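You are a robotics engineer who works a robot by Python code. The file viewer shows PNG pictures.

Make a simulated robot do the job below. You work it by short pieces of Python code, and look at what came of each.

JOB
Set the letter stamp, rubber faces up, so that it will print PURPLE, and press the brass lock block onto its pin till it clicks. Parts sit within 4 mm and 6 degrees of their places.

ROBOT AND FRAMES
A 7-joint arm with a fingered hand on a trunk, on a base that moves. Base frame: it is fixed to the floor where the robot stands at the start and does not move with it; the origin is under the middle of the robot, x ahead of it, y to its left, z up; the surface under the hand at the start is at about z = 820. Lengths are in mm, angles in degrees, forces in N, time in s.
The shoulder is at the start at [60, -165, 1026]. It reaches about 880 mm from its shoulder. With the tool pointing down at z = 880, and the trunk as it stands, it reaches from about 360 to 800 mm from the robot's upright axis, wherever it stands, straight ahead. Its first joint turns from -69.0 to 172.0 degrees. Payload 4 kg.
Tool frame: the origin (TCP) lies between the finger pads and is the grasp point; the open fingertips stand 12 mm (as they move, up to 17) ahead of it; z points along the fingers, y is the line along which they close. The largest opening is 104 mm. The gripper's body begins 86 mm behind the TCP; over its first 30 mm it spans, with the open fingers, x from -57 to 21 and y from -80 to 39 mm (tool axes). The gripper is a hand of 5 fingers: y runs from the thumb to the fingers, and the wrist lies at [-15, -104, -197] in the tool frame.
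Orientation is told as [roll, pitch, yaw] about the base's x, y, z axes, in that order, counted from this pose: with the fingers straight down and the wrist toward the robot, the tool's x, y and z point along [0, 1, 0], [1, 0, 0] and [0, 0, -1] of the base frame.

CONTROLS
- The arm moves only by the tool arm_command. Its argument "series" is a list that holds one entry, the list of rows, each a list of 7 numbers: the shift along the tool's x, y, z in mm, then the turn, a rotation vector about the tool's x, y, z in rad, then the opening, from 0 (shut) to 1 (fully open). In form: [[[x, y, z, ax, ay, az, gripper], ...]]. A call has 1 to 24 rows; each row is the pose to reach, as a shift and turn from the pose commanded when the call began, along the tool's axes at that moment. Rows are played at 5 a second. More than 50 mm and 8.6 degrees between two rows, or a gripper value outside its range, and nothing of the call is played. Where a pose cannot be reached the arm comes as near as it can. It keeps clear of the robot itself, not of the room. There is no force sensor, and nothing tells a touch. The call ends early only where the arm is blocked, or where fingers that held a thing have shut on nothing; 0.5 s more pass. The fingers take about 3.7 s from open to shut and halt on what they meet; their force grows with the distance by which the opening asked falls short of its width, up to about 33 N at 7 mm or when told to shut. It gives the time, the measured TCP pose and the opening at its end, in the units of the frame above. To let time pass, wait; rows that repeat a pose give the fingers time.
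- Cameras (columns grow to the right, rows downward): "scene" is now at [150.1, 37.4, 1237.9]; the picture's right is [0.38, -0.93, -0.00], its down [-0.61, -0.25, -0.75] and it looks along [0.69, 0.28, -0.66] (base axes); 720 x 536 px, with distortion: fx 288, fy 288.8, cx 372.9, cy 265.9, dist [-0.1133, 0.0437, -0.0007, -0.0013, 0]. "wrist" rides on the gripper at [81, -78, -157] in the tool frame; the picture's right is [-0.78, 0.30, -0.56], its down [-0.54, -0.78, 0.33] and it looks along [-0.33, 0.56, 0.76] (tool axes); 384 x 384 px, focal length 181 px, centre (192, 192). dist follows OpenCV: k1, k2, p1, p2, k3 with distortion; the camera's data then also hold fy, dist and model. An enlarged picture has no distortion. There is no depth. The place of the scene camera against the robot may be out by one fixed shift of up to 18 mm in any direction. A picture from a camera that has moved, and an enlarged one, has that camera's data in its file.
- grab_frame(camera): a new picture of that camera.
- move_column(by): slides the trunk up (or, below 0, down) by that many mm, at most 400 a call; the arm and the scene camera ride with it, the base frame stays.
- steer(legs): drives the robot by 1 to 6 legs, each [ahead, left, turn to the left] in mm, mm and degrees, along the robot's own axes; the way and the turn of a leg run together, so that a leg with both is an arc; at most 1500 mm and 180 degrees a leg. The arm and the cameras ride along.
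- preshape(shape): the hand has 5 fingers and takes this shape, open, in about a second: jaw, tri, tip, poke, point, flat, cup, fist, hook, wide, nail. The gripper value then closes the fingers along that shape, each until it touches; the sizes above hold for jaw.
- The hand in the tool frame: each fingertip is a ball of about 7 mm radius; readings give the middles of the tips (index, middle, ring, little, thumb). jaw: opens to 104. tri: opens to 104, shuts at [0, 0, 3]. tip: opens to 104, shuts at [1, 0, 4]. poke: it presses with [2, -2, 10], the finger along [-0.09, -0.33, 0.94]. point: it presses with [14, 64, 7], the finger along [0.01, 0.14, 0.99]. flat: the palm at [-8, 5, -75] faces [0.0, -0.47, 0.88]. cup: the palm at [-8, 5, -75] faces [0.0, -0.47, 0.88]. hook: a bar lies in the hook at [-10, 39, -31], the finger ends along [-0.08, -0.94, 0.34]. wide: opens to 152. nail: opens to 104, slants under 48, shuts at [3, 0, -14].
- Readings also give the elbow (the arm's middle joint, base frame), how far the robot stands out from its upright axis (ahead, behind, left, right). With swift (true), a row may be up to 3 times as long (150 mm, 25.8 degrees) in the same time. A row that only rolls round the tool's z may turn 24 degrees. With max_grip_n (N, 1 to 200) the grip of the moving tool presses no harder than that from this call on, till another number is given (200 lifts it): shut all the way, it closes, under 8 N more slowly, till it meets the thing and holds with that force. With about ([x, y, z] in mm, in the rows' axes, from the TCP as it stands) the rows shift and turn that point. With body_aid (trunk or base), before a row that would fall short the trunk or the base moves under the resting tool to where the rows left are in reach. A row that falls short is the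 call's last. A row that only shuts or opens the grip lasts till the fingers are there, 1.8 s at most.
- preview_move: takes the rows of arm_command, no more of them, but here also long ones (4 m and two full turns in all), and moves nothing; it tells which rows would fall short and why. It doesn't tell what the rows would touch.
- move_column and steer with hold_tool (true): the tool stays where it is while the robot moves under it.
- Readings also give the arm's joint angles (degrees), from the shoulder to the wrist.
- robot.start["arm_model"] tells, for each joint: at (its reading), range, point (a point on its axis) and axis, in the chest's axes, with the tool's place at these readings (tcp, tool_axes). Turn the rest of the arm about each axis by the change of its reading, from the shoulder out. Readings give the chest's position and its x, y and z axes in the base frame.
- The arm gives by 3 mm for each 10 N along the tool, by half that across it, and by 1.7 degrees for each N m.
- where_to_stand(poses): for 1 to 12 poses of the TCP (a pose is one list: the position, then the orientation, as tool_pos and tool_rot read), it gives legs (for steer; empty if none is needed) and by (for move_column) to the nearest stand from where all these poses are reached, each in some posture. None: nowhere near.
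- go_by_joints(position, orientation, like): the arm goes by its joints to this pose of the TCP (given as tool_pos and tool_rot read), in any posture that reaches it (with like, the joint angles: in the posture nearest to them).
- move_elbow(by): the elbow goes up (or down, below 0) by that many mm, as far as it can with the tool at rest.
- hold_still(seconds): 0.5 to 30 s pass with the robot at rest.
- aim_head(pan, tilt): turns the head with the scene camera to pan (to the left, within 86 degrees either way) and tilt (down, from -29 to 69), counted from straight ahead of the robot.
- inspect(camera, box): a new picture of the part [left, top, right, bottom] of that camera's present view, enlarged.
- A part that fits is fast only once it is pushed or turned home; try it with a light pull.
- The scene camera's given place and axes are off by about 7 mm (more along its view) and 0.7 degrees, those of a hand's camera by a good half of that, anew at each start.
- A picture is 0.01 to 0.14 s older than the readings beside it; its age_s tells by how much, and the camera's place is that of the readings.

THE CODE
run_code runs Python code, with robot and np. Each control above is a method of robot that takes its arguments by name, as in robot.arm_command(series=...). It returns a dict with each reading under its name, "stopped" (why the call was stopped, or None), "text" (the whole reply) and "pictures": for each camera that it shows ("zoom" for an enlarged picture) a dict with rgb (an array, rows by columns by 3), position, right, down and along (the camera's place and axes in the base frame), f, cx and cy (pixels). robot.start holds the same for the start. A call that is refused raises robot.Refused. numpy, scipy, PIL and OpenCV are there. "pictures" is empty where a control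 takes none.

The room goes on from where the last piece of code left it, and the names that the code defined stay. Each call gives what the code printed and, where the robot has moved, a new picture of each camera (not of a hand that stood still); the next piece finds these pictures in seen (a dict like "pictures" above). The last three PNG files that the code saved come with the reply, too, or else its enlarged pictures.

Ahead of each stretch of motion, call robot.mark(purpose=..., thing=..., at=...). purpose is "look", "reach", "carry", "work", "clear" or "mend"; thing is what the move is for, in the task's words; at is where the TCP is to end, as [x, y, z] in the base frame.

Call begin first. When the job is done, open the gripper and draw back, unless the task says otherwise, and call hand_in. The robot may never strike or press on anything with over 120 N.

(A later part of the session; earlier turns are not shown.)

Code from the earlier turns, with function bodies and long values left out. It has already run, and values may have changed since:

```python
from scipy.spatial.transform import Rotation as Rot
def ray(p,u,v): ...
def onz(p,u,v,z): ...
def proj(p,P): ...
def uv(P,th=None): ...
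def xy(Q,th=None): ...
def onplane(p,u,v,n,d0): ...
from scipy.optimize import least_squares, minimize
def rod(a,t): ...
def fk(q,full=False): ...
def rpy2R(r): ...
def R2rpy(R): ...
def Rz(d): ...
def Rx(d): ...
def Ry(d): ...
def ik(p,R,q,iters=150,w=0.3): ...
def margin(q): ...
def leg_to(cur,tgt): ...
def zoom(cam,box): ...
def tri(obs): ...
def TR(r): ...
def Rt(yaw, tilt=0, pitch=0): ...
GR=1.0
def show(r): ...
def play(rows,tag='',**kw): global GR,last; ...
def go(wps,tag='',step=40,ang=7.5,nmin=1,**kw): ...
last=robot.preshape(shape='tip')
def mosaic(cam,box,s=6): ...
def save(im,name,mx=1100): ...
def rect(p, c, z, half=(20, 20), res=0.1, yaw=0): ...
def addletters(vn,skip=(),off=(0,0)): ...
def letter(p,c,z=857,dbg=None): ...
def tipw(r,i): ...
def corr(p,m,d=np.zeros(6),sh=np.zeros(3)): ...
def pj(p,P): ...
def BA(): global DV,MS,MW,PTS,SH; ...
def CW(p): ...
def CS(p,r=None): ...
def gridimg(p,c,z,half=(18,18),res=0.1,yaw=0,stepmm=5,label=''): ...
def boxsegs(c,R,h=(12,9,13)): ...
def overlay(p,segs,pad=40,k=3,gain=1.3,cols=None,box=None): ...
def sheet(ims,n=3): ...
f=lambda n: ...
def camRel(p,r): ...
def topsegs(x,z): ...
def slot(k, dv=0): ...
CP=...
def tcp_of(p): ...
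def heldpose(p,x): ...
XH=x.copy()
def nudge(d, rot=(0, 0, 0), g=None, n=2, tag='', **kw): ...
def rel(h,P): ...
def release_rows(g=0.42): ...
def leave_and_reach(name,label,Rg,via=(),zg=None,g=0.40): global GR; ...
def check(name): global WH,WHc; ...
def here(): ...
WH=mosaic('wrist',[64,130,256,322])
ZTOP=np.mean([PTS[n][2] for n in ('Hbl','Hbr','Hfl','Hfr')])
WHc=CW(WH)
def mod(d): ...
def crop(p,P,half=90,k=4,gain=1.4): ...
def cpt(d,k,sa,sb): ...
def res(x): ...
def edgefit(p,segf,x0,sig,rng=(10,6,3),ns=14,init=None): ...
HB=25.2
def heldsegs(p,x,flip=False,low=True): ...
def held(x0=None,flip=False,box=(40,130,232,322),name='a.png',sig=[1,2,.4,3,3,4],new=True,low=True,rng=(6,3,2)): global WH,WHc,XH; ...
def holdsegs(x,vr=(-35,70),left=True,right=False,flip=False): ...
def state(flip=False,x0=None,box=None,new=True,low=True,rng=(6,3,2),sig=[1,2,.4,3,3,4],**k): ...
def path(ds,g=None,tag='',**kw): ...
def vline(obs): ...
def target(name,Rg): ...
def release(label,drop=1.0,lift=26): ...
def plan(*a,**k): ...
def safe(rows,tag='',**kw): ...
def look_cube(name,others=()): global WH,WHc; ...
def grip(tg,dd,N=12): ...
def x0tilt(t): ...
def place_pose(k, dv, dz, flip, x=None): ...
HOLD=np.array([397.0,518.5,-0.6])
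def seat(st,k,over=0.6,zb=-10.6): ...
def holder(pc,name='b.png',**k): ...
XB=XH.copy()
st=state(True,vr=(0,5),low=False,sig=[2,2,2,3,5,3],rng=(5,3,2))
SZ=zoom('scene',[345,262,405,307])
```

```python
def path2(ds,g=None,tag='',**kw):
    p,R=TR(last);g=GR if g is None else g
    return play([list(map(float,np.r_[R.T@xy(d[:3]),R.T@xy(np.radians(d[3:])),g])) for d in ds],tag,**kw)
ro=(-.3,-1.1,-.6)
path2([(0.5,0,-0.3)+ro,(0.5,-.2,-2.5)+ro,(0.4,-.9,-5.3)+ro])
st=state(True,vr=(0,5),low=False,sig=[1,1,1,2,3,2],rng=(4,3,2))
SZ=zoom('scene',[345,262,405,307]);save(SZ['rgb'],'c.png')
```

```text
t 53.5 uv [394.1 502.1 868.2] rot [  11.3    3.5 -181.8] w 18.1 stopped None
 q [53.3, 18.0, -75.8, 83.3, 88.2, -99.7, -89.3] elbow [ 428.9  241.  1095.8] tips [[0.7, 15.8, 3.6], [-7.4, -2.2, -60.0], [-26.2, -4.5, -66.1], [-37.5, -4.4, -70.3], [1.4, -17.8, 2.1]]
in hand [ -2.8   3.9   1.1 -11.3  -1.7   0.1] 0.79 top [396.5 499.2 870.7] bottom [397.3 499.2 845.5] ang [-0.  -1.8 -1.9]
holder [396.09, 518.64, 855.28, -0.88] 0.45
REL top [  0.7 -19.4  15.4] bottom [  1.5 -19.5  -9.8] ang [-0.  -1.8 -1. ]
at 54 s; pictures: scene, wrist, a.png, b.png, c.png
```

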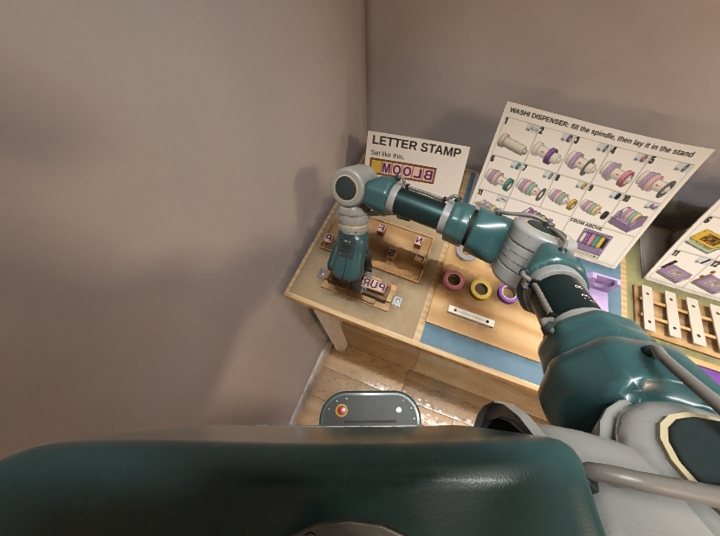

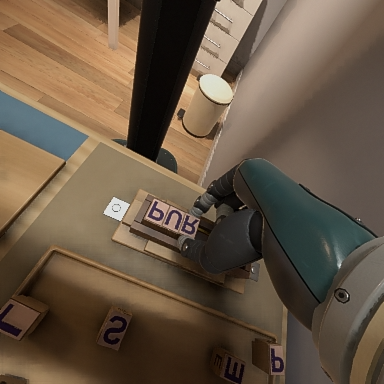

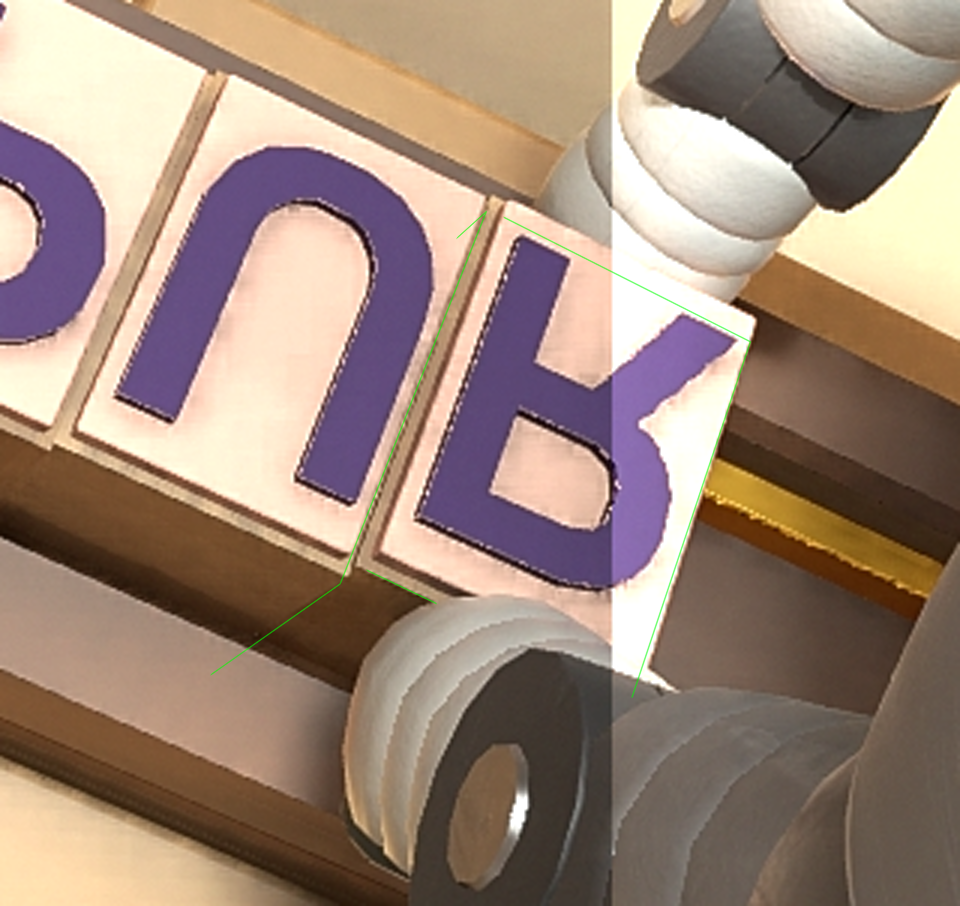

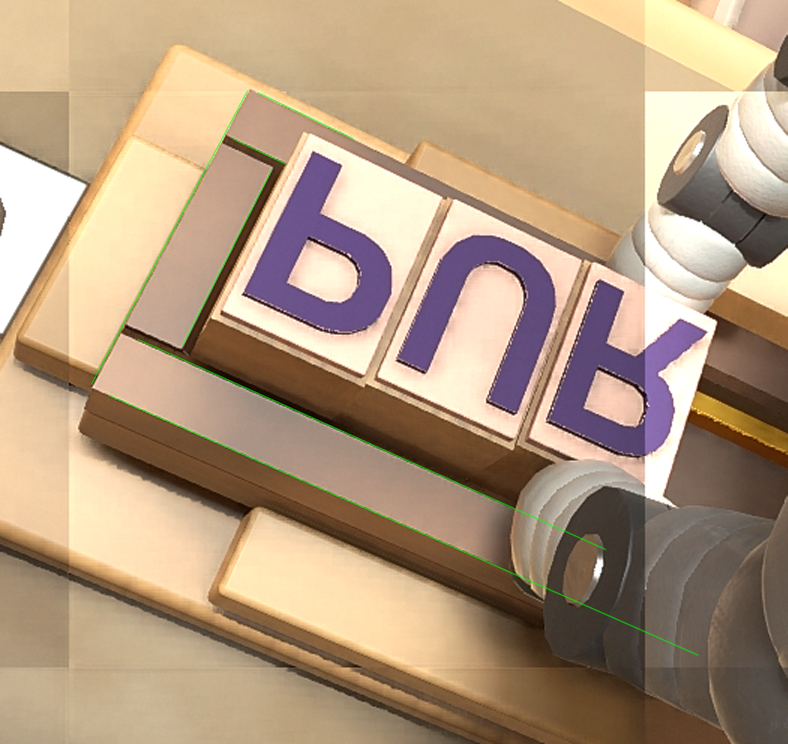

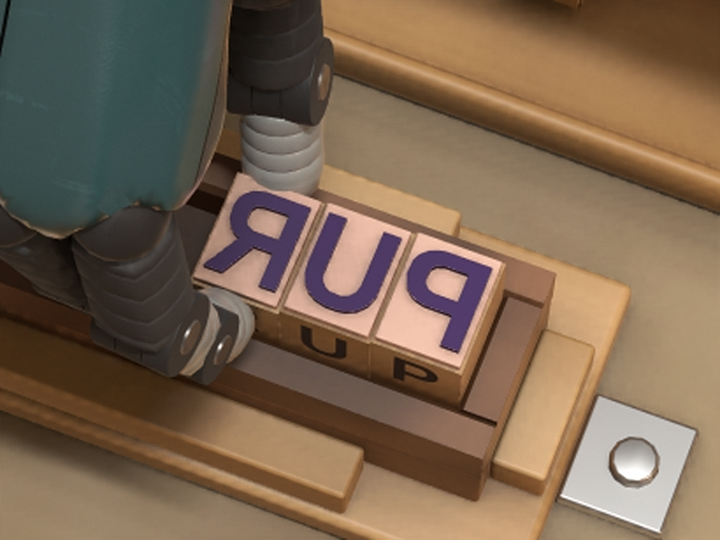

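```python
def wallgap(rows):
    p,R=TR(last);m=-1e9
    for w in rows:
        Rr=R@Rot.from_rotvec(w[3:6]).as_matrix();P=p+R@np.array(w[:3])
        for q,rad in [(CP,24),((-15,-104,-197),70),((15,55,-40),14),((15,-60,-60),18),((-50,40,-90),14),((0,30,0),9),((0,-30,0),9)]:
            m=max(m,uv(P+Rr@np.array(q))[1]+rad)
    return 690-m
release('letter R',0.5)
Rg=Rt(9.8,22);tg=target('P1',Rg)+xy([0,1.2,0]);p,R=TR(last)
robot.mark(purpose='reach',thing='letter P',at=tg.tolist())
rows=plan([(xy([405,512,915]),Rt(150,13),.4),(xy([445,565,920]),Rt(80,17),.4),(tg+xy([0,-6,46]),Rt(19,22),.4),(tg+[0,0,22],Rg,.4)],ang=8.4)
print('wall gap',wallgap(rows));assert wallgap(rows)>20
safe(rows,'atP1');print('aim',uv(tg))
dd=look_cube('P1',('B',));save(WH['rgb'],'a.png')
SZ=zoom('scene',[316,230,436,320]);save(SZ['rgb'],'b.png')
```

```text
t 55.6 uv [394.1 503.3 893. ] rot [  11.3    3.5 -181.8] w 42.1 stopped None
 q [54.7, 18.5, -74.5, 86.1, 89.9, -101.7, -86.7] elbow [ 433.2  237.1 1098.5] tips [[0.0, 28.3, 3.9], [-7.7, -3.5, -47.9], [-25.4, -6.7, -55.3], [-37.7, -8.0, -61.8], [1.3, -28.3, 2.9]]
wall gap 29.444311929047785
22 every row is in reach
t 60.6 uv [483.5 634.  874.3] rot [22.2  0.3  9.6] w 42.1 stopped None
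 q [25.7, 12.8, -53.2, 100.0, 1.2, -72.3, 76.2] elbow [319.7 226.9 987.7] tips [[0.0, 28.3, 3.9], [-7.7, -3.5, -47.9], [-25.4, -6.7, -55.3], [-37.7, -8.0, -61.8], [1.3, -28.3, 2.9]]
aim [482.  634.2 852.3]
P1 [ 1.   0.2 -0. ] 139
B None
cam tcp [484.1 634.6 875.1]
at 61 s; pictures: scene, wrist, a.png, b.png
```

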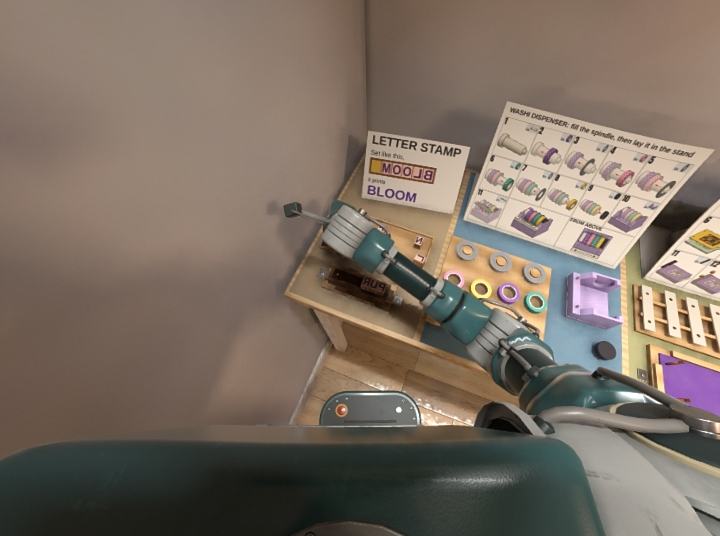

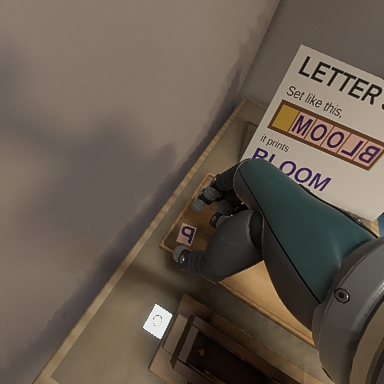

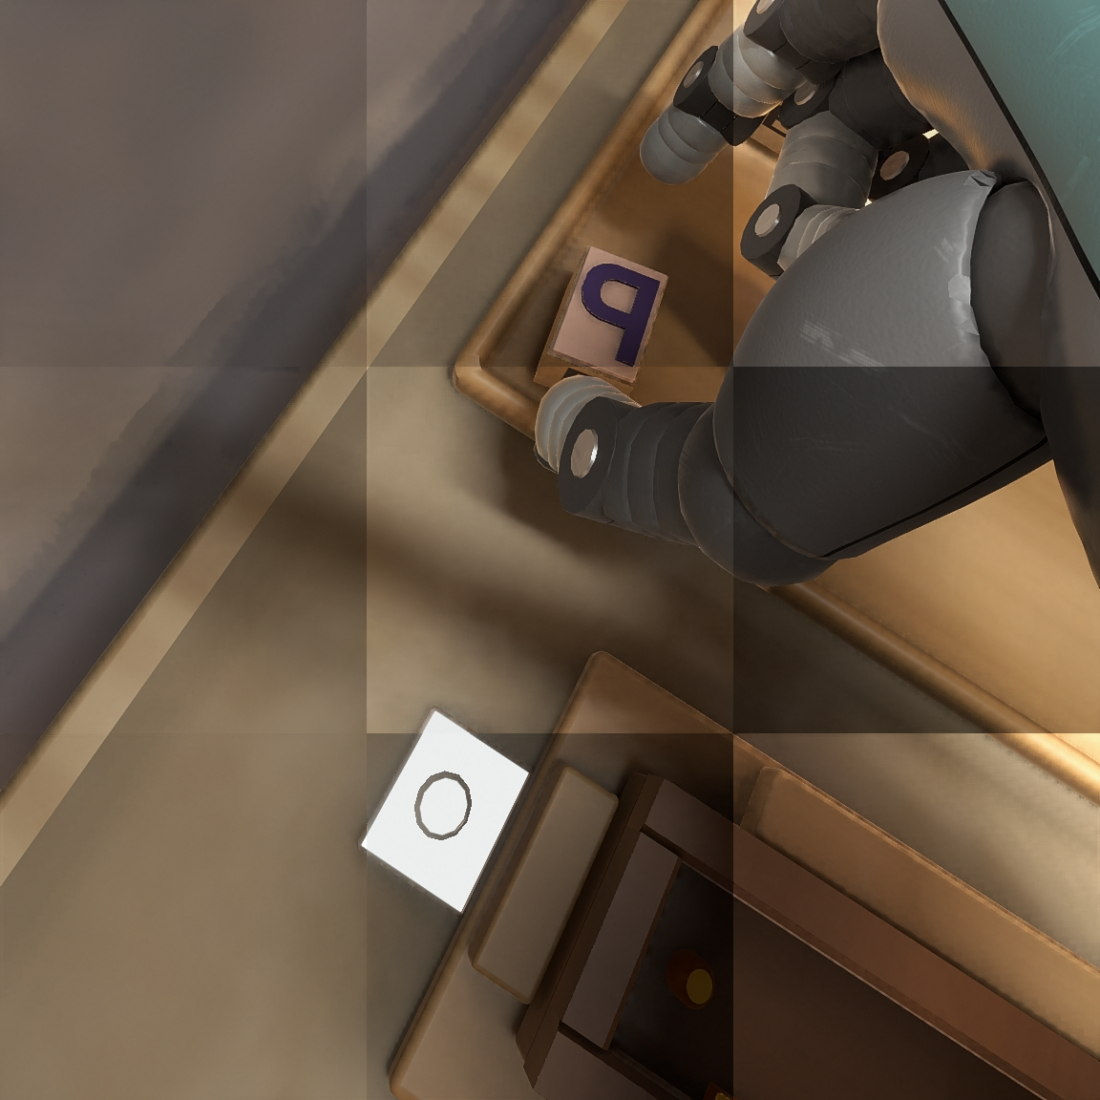

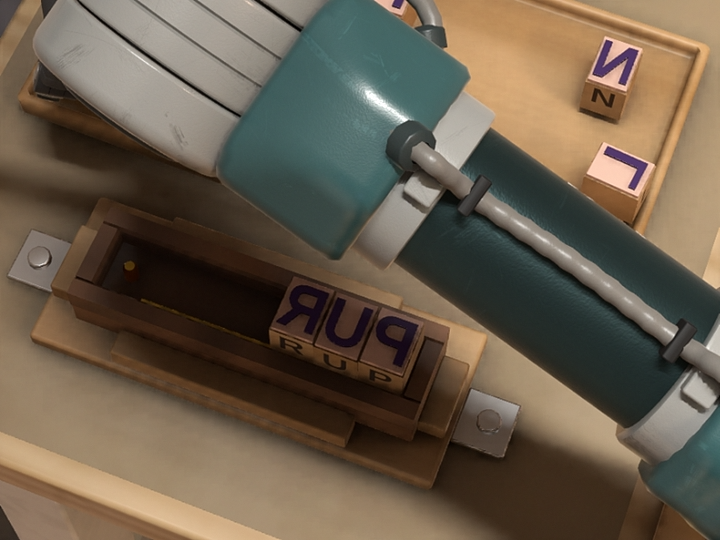

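```python
grip(tg+xy([0,-.5,0]),dd)
def first_fit(t,flip=False):
    global WH,WHc,XH
    WH=mosaic('wrist',[128,164,256,292]);WHc=CW(WH);x0=x0tilt(t);x0[2]-=.3;out=[]
    for dl in (-3,-1.5,0,1.5,3,4.5):
        for df in (-.7,.7):
            x,e=edgefit(WHc,lambda x:heldsegs(WH,x,flip),x0,[.7,3,.8,2,2,3],(6,3,2),init=x0+[df,dl,0,0,0,0]);out.append((e,x))
    out.sort(key=lambda a:a[0]);print([(round(e,2),x) for e,x in out[:3]])
    return held(out[0][1],flip,new=False,rng=(3,2),sig=[.7,2,.7,2,2,3])
first_fit(22)
```

```text
t 63.4 uv [482.1 634.3 851.1] rot [22.1  0.2  9.7] w 19.2 stopped None
 q [24.2, 12.8, -53.7, 97.3, -0.3, -68.8, 76.7] elbow [306.8 223.7 985.4] tips [[-0.2, 16.8, 3.4], [-8.3, -4.4, -52.5], [-25.5, -7.3, -60.8], [-34.8, -7.7, -67.0], [0.7, -16.9, 2.8]]
[(np.float64(0.4), array([  0.4,   2.5,   0.3, -23.8,  -1.1,   0.2])), (np.float64(0.42), array([  0.4,   2.5,   0.3, -23.8,  -0.8,   0.1])), (np.float64(0.42), array([  0.1,   2.6,   0.5, -23.9,   0.5,  -0. ]))]
in hand [  0.4   2.5   0.2 -23.9  -1.1   0.1] 0.41 top [483.2 634.3 853.3] bottom [483.7 633.6 828.1] ang [-1.8 -0.9  9.6]
at 63 s; pictures: scene, wrist, a.png
```

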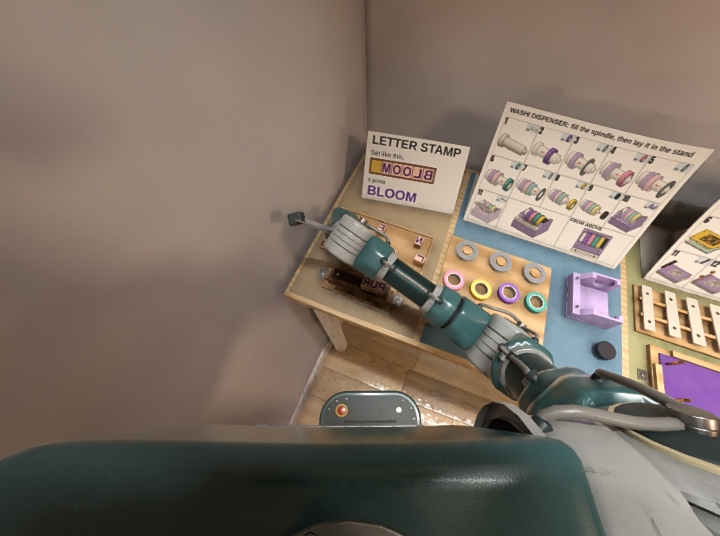

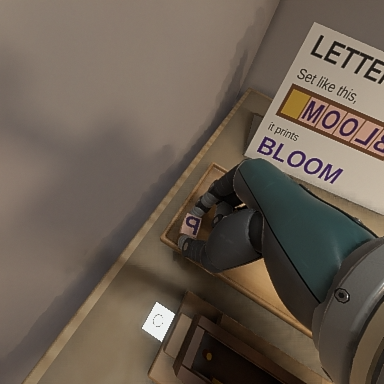

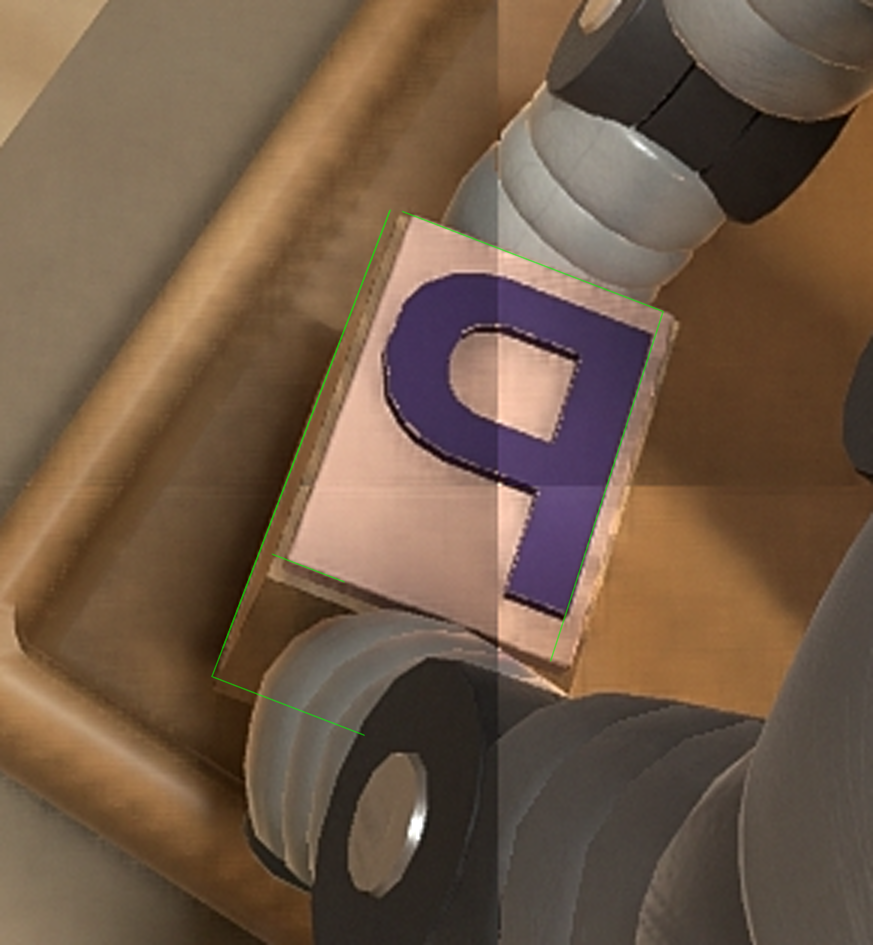

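```python
def ovl_origin(flip=False,low=True):
    Q=pj(WHc,heldsegs(WH,XH,flip,low));return np.maximum(Q.reshape(-1,2).min(0)-70,0).astype(int)
def pnp(l,lo,x0,sig=[.7,3,.7,3,3,3],k=3):
    M=np.array([cpt([12,9,HB,.7,1.85,3.6,5.1],*a[:3]) for a in l]);q=np.array([a[3:] for a in l],float)/k+lo
    def f(x):
        c,R=heldpose(WH,x);return np.r_[((pj(WHc,M@R.T+c)-q)/.8).ravel(),(x-x0)/sig]
    s=least_squares(f,x0);print('pnp',s.x,np.abs(s.fun).max());return s.x
XH=pnp([('T',1,1,399,216),('T',-1,1,267,577),('T',1,-1,681,322),('T',-1,-1,568,694),('P',1,1,414,216),('P',-1,1,286,562),('P',-1,-1,568,665),('N',-1,1,212,685)],ovl_origin(),np.array([.2,1.6,.5,-22,0,0]))
HOLD=np.array([396.5,518.2,-0.7])
P_,Rp=place_pose(3,5.5,8,False);p,R=TR(last);print(uv(P_),R2rpy(Rp))
robot.mark(purpose='carry',thing='letter P',at=place_pose(3,0,-11,False)[0].tolist())
rows=plan([(p+xy([0,-2,36]),R,0),(xy([440,585,905]),Rt(4,22),0),(P_+xy([0,8,12]),Rp,0),(P_,Rp,0)],step=32)
print('wall gap',wallgap(rows))
safe(rows,'overS3')
st=state(False,vr=(15,70),box=(70,110,262,302),sig=[.5,.5,.5,1,1,1],rng=(2,2))
```

```text
pnp [  0.1   2.    1.1 -22.1  -0.    0.6] 0.9505876308305972
[396.4 521.5 886.6] [22.1  0.1 13.7]
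wall gap 29.783114702918397
8 every row is in reach
t 65.6 uv [396.3 519.  886.9] rot [21.9  0.3 -1.2] w 19.2 stopped None
 q [8.6, 24.5, -54.0, 126.2, -12.4, -85.4, 87.7] elbow [248.8 126.8 973.3] tips [[-0.2, 16.8, 3.4], [-8.9, -3.0, -58.0], [-24.5, -5.5, -64.8], [-37.4, -6.1, -70.9], [0.7, -16.9, 2.8]]
in hand [  0.    2.1   1.1 -22.   -0.1   0.2] 0.52 top [395.8 518.6 889.2] bottom [395.7 518.6 864. ] ang [-0.1  0.3 -1. ]
holder [395.71, 517.63, 855.15, -0.6] 0.5
REL top [ 0.1  1.  34. ] bottom [-0.   1.   8.8] ang [-0.1  0.3 -0.4]
at 66 s; pictures: scene, wrist, a.png, b.png
```

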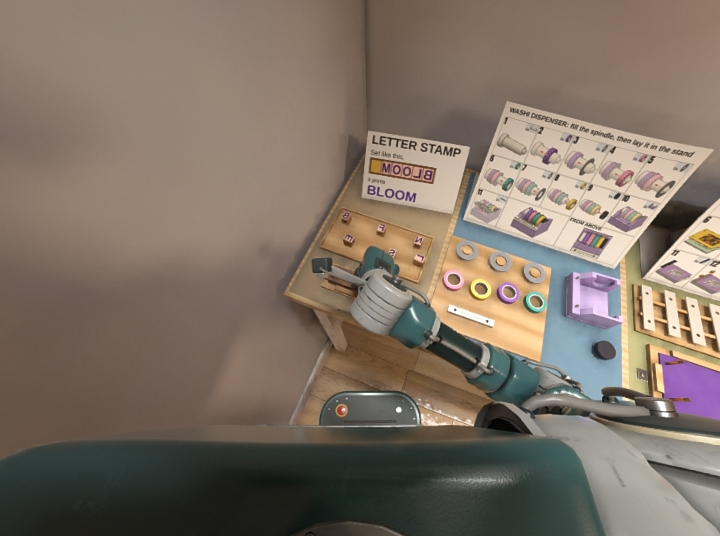

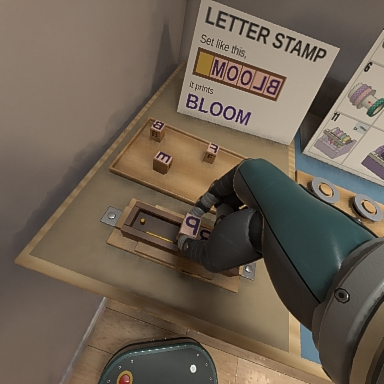

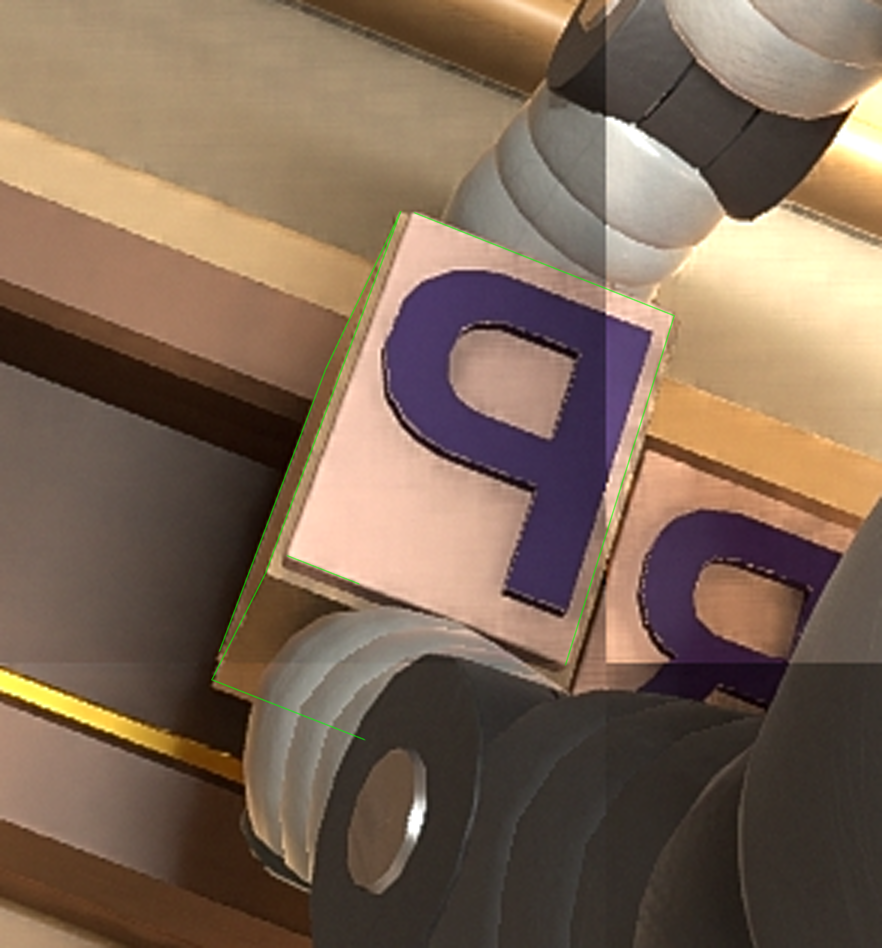

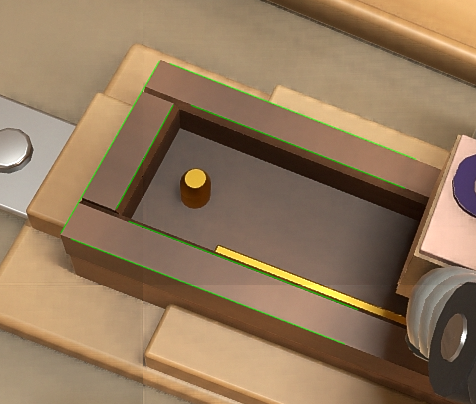

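```python
r=nudge([0.2,0.5,-11],rot=(0,-.3,.3),n=4)
st=state(False,vr=(15,70),box=(70,110,262,302),sig=[.5,.5,.5,1,1,1],rng=(2,2))
```

```text
t 66.8 uv [396.2 520.5 875.3] rot [22.2 -0.2 -1.3] w 19.2 stopped None
 q [8.6, 24.8, -55.3, 124.4, -13.6, -83.5, 89.3] elbow [249.7 125.3 975.6] tips [[-0.2, 16.8, 3.4], [-8.9, -3.0, -58.0], [-24.5, -5.5, -64.8], [-37.4, -6.1, -70.9], [0.7, -16.9, 2.8]]
in hand [ -0.1   2.1   1.3 -21.9  -0.1   0. ] 0.69 top [396.6 522.1 878.1] bottom [396.7 522.2 852.9] ang [ 0.3 -0.2 -1.1]
holder [396.57, 518.54, 855.4, -0.59] 0.5
REL top [ 0.   3.5 22.7] bottom [ 0.1  3.7 -2.5] ang [ 0.3 -0.2 -0.5]
at 67 s; pictures: scene, wrist, a.png, b.png
```

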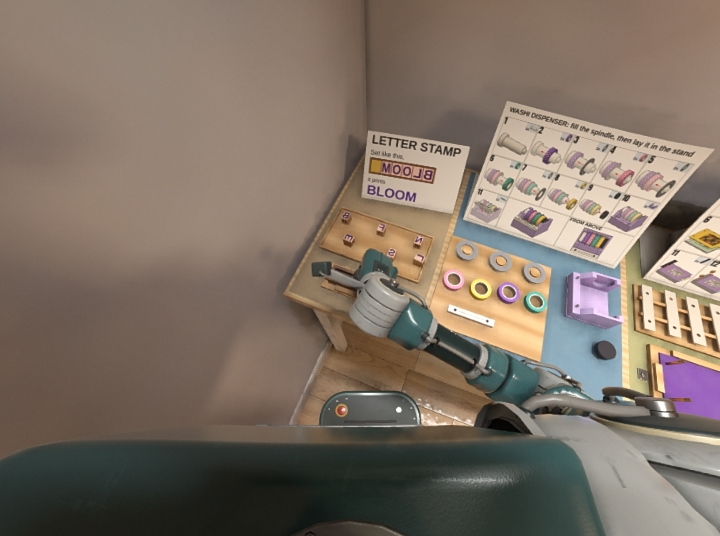

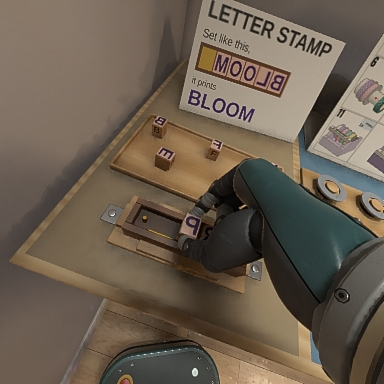

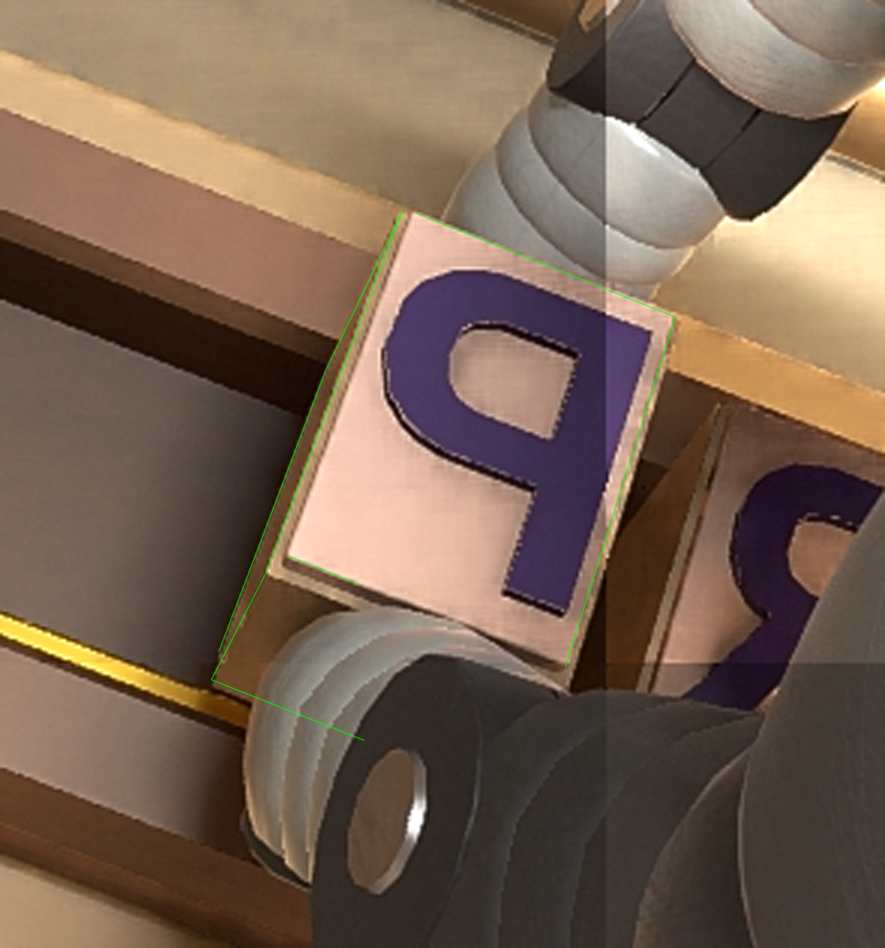

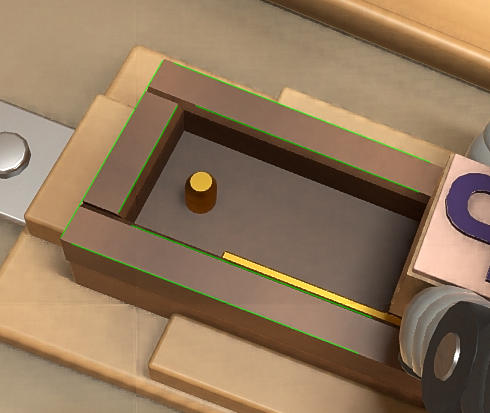

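```python
path([(0.2,-0.5,-2.8),(0.2,-1.6,-5.6),(0.1,-4,-7.2),(0,-5.6,-7.8)],tag='seat')
st=state(False,vr=(15,70),box=(70,110,262,302),sig=[.5,.5,.5,1,1,1],rng=(2,2))
```

```text
t 68.1 uv [396.8 515.2 868. ] rot [22.1 -0.3 -1.1] w 19.2 stopped None
 q [7.7, 25.8, -55.2, 124.1, -14.0, -82.0, 89.6] elbow [247.5 121.4 976.7] tips [[-0.2, 16.8, 3.4], [-8.9, -3.0, -58.0], [-24.5, -5.5, -64.8], [-37.4, -6.1, -70.9], [0.7, -16.9, 2.8]]
in hand [ -0.1   2.2   1.3 -22.7  -0.3  -0.7] 0.81 top [396.6 515.4 870.5] bottom [396.8 515.1 845.3] ang [-0.7 -0.5 -1.8]
holder [396.63, 517.29, 855.14, -0.65] 0.54
REL top [ 0.  -1.9 15.3] bottom [ 0.2 -2.2 -9.9] ang [-0.7 -0.5 -1.2]
at 68 s; pictures: scene, wrist, a.png, b.png
```

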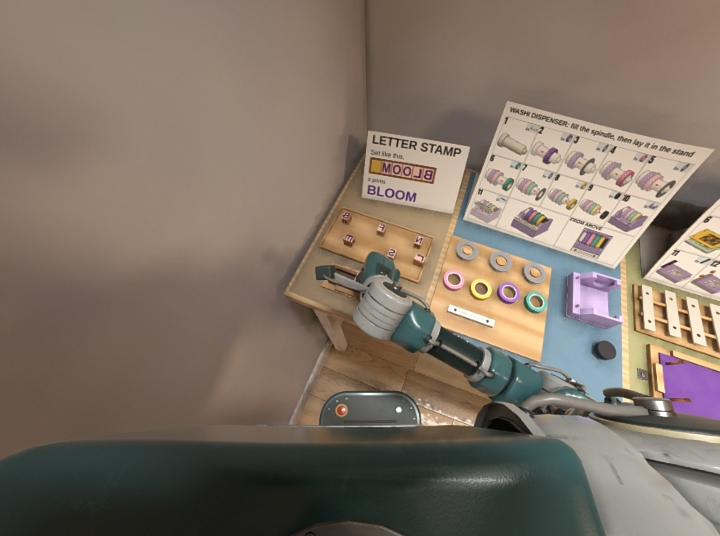

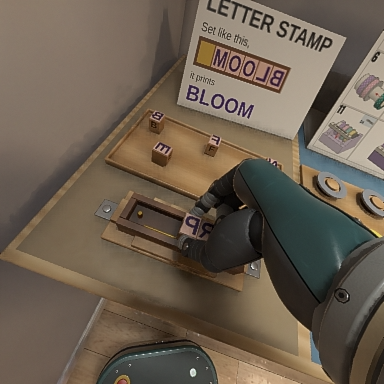

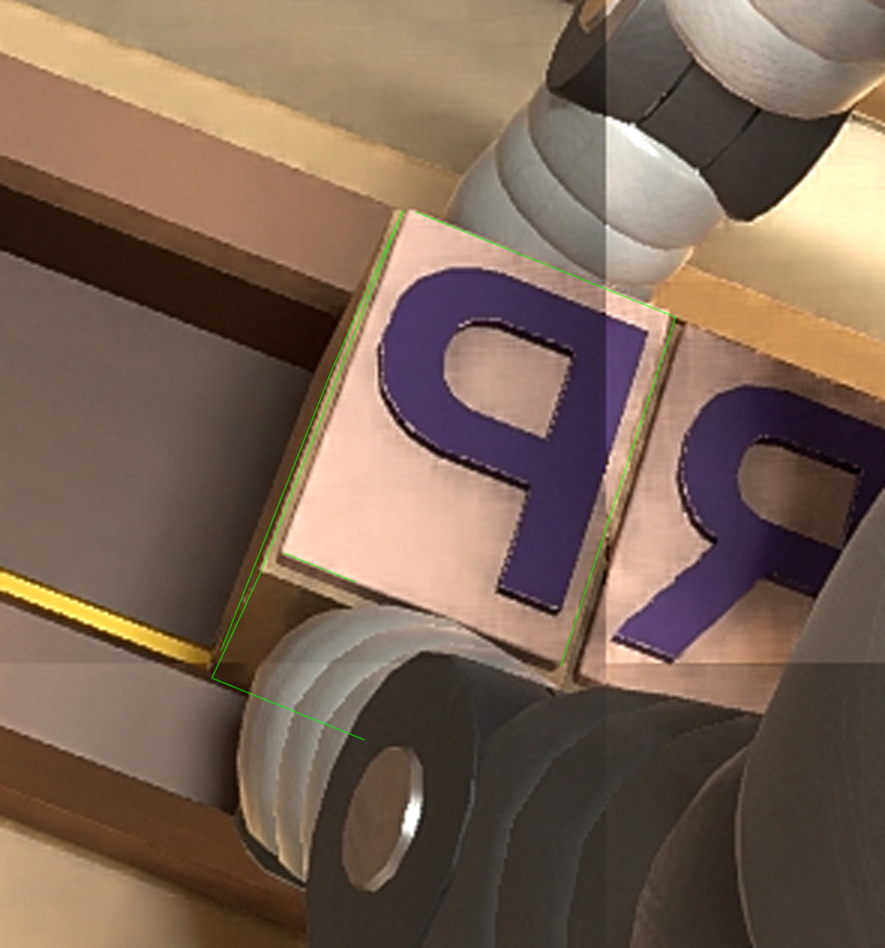

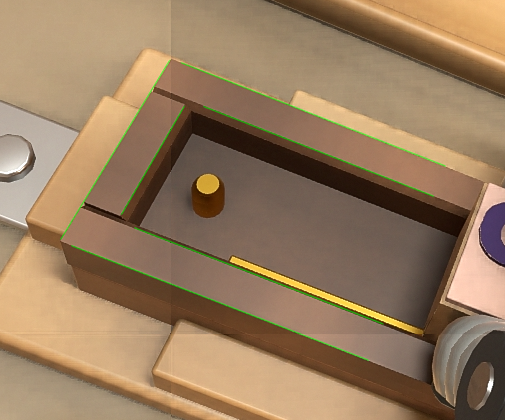

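```python
def release(label,drop=1.0,lift=26,back=0.0):
    p,R=TR(last);robot.mark(purpose='clear',thing=label,at=(p+[0,0,lift]).tolist())
    f=lambda dz,g:list(map(float,np.r_[R.T@xy([0,back,dz]),0,0,0,g]))
    play([f(-drop,0),f(-drop,0.40),f(lift*.3,0.40),f(lift,0.40)],'release')
release('letter P',0.6,back=0.5)
Rg=Rt(82.1,8);tg=target('L',Rg);p,R=TR(last)
robot.mark(purpose='reach',thing='letter L',at=tg.tolist())
rows=plan([(xy([420,490,910]),Rt(20,18),.4),(tg+xy([-4,4,46]),Rt(73,9),.4),(tg+[0,0,22],Rg,.4)],ang=8.2)
safe(rows,'atL');print('aim',uv(tg))
dd=look_cube('L',('S',));save(WH['rgb'],'a.png')
SZ=zoom('scene',[316,230,436,320]);save(SZ['rgb'],'b.png')
```

```text
t 70.3 uv [397.4 515.7 890.9] rot [22.  -0.3 -1.2] w 41.4 stopped None
 q [8.9, 24.7, -54.3, 127.1, -12.8, -86.3, 87.6] elbow [249.5 129.2 977.3] tips [[0.7, 27.9, 4.1], [-9.7, -3.6, -46.4], [-25.3, -7.8, -55.9], [-36.5, -7.9, -61.7], [0.8, -29.5, 2.8]]
12 every row is in reach
t 73.0 uv [507.6 404.2 879.1] rot [ 7.9 -0.1 82.2] w 41.3 stopped None
 q [38.0, 54.8, -59.4, 102.6, 82.9, -50.6, -26.5] elbow [ 373.9   26.5 1127.1] tips [[0.7, 27.9, 4.1], [-9.7, -3.6, -46.4], [-25.3, -7.8, -55.9], [-36.5, -7.9, -61.7], [0.8, -29.5, 2.8]]
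aim [506.7 405.  852.8]
L [-0.7  1.4 -0.2] 97
S None
cam tcp [506.8 405.9 878.7]
at 73 s; pictures: scene, wrist, a.png, b.png
```

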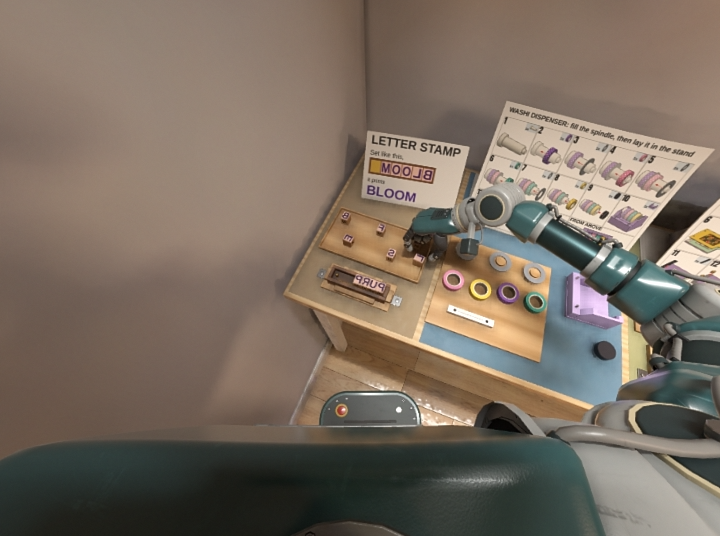

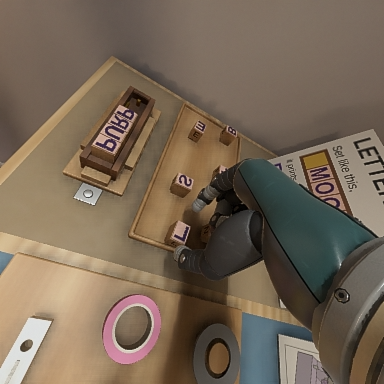

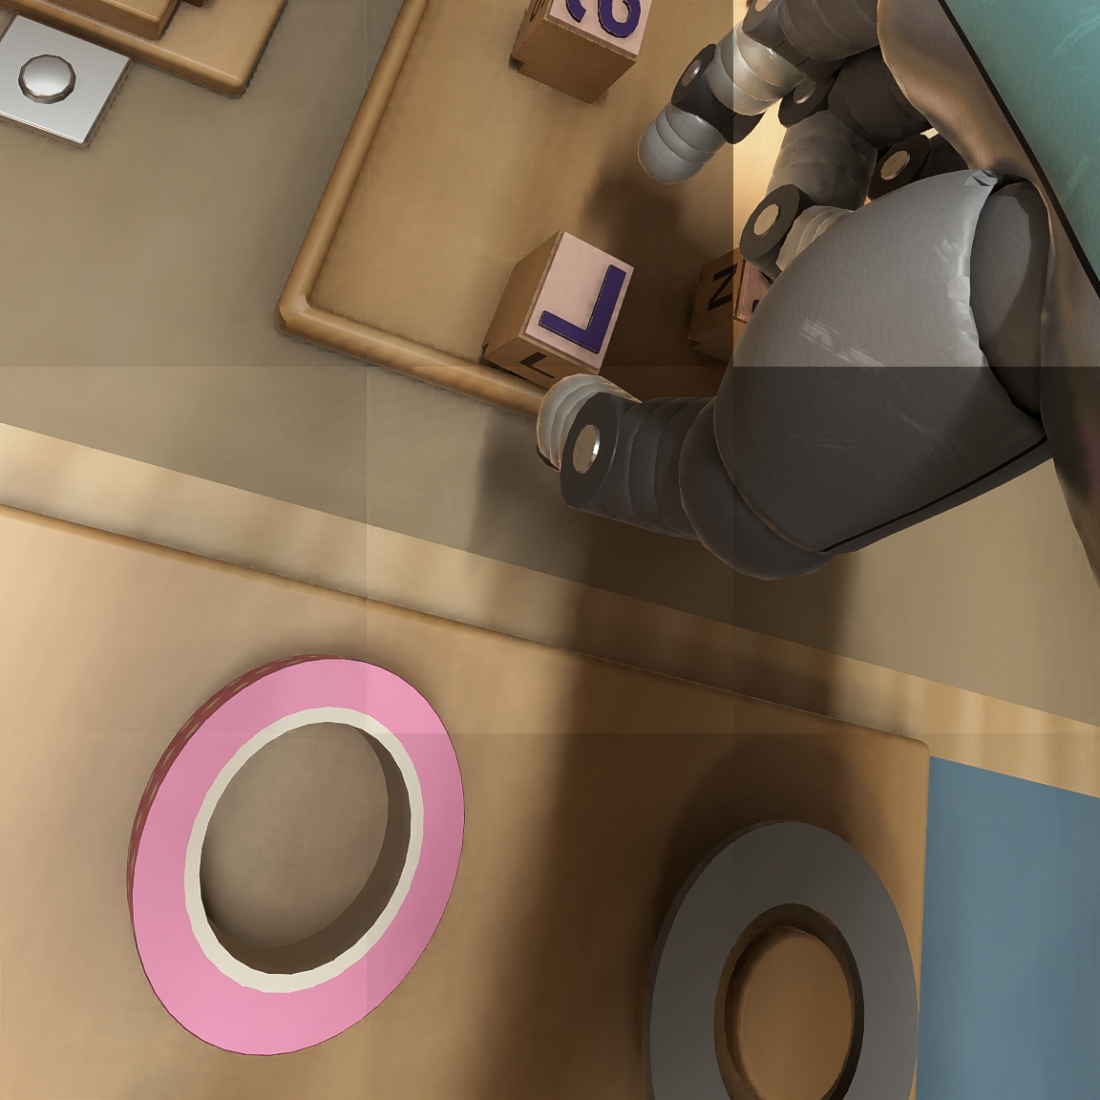

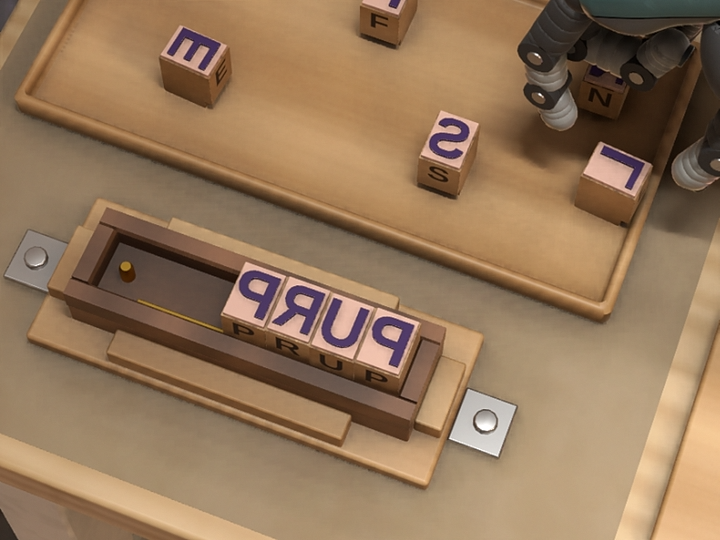

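```python
grip(tg,dd)
first_fit(8)
```

```text
t 75.5 uv [505.5 405.5 851.8] rot [ 7.9 -0.1 82.1] w 22.8 stopped None
 q [37.0, 53.6, -61.6, 100.1, 82.3, -47.6, -28.2] elbow [ 370.    29.  1121.1] tips [[0.4, 15.5, 3.3], [-9.0, -3.9, -52.2], [-25.5, -7.2, -60.5], [-35.8, -6.6, -66.6], [0.1, -17.1, 1.9]]
[(np.float64(0.2), array([-0.4, -1.4,  1.3, -7.1,  1.5, -0.1])), (np.float64(0.22), array([-0.4, -1.4,  1.3, -7.1,  1.5, -0.1])), (np.float64(0.23), array([-0.4, -1.4,  1.3, -7.1,  1.5, -0.1]))]
in hand [-0.4 -1.4  1.3 -7.1  1.6 -0.1] 0.19 top [506.1 406.2 854. ] bottom [505.7 405.6 828.9] ang [ 0.7  1.5 82.2]
at 76 s; pictures: scene, wrist, a.png
```

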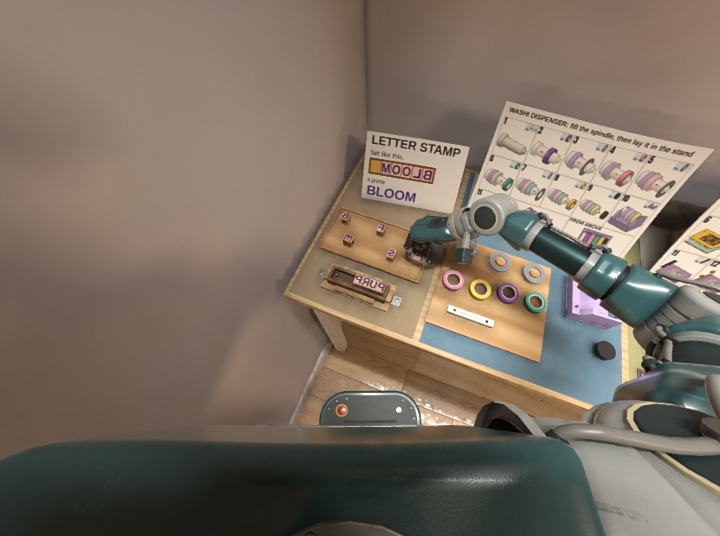

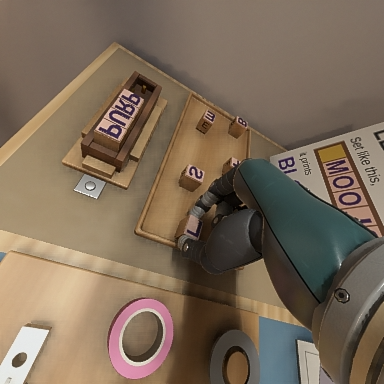

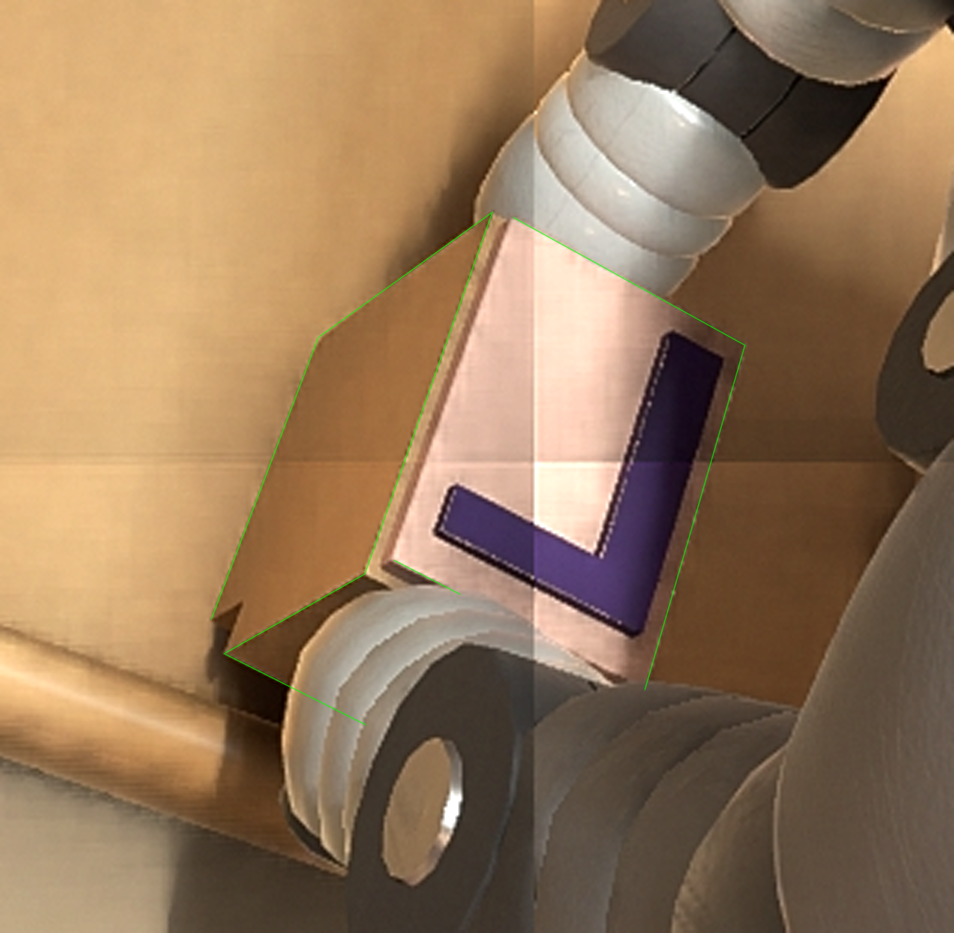

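```python
HOLD=np.array([396.5,517.8,-0.65])
P_,Rp=place_pose(4,5.5,8,False);p,R=TR(last);print(uv(P_),R2rpy(Rp))
robot.mark(purpose='carry',thing='letter L',at=place_pose(4,0,-11,False)[0].tolist())
rows=plan([(p+xy([0,1,34]),R,0),(xy([470,455,908]),Rt(55,8),0),(P_+xy([4,1,20]),Rz(7)@Rp,0),(P_,Rp,0)],step=32,ang=8.2)
print('wall gap',wallgap(rows))
safe(rows,'overS4')
st=state(False,vr=(35,70),box=(70,110,262,302),sig=[.7,1,.5,2,2,2],rng=(4,3,2))
```

```text
[397.2 542.2 887.2] [ 7.1 -1.6 14.3]
wall gap 62.14962295954558
13 every row is in reach
t 79.2 uv [397.5 541.6 887.7] rot [ 7.2 -1.6 -0.6] w 22.6 stopped None
 q [21.7, 16.4, -64.5, 118.6, -12.0, -103.6, 84.6] elbow [299.7 196.6 980.2] tips [[0.4, 15.5, 3.3], [-7.9, -2.0, -58.4], [-25.0, -4.7, -65.1], [-37.0, -5.9, -70.6], [0.1, -17.1, 1.9]]
in hand [-0.4 -1.4  1.4 -7.2  1.6 -0.3] 0.29 top [396.6 540.6 889.8] bottom [396.6 540.6 864.6] ang [-0.  -0.  -0.5]
holder [396.05, 520.17, 854.95, -0.51] 0.51
REL top [ 0.3 20.5 34.9] bottom [ 0.3 20.5  9.7] ang [-0. -0. -0.]
at 79 s; pictures: scene, wrist, a.png, b.png
```

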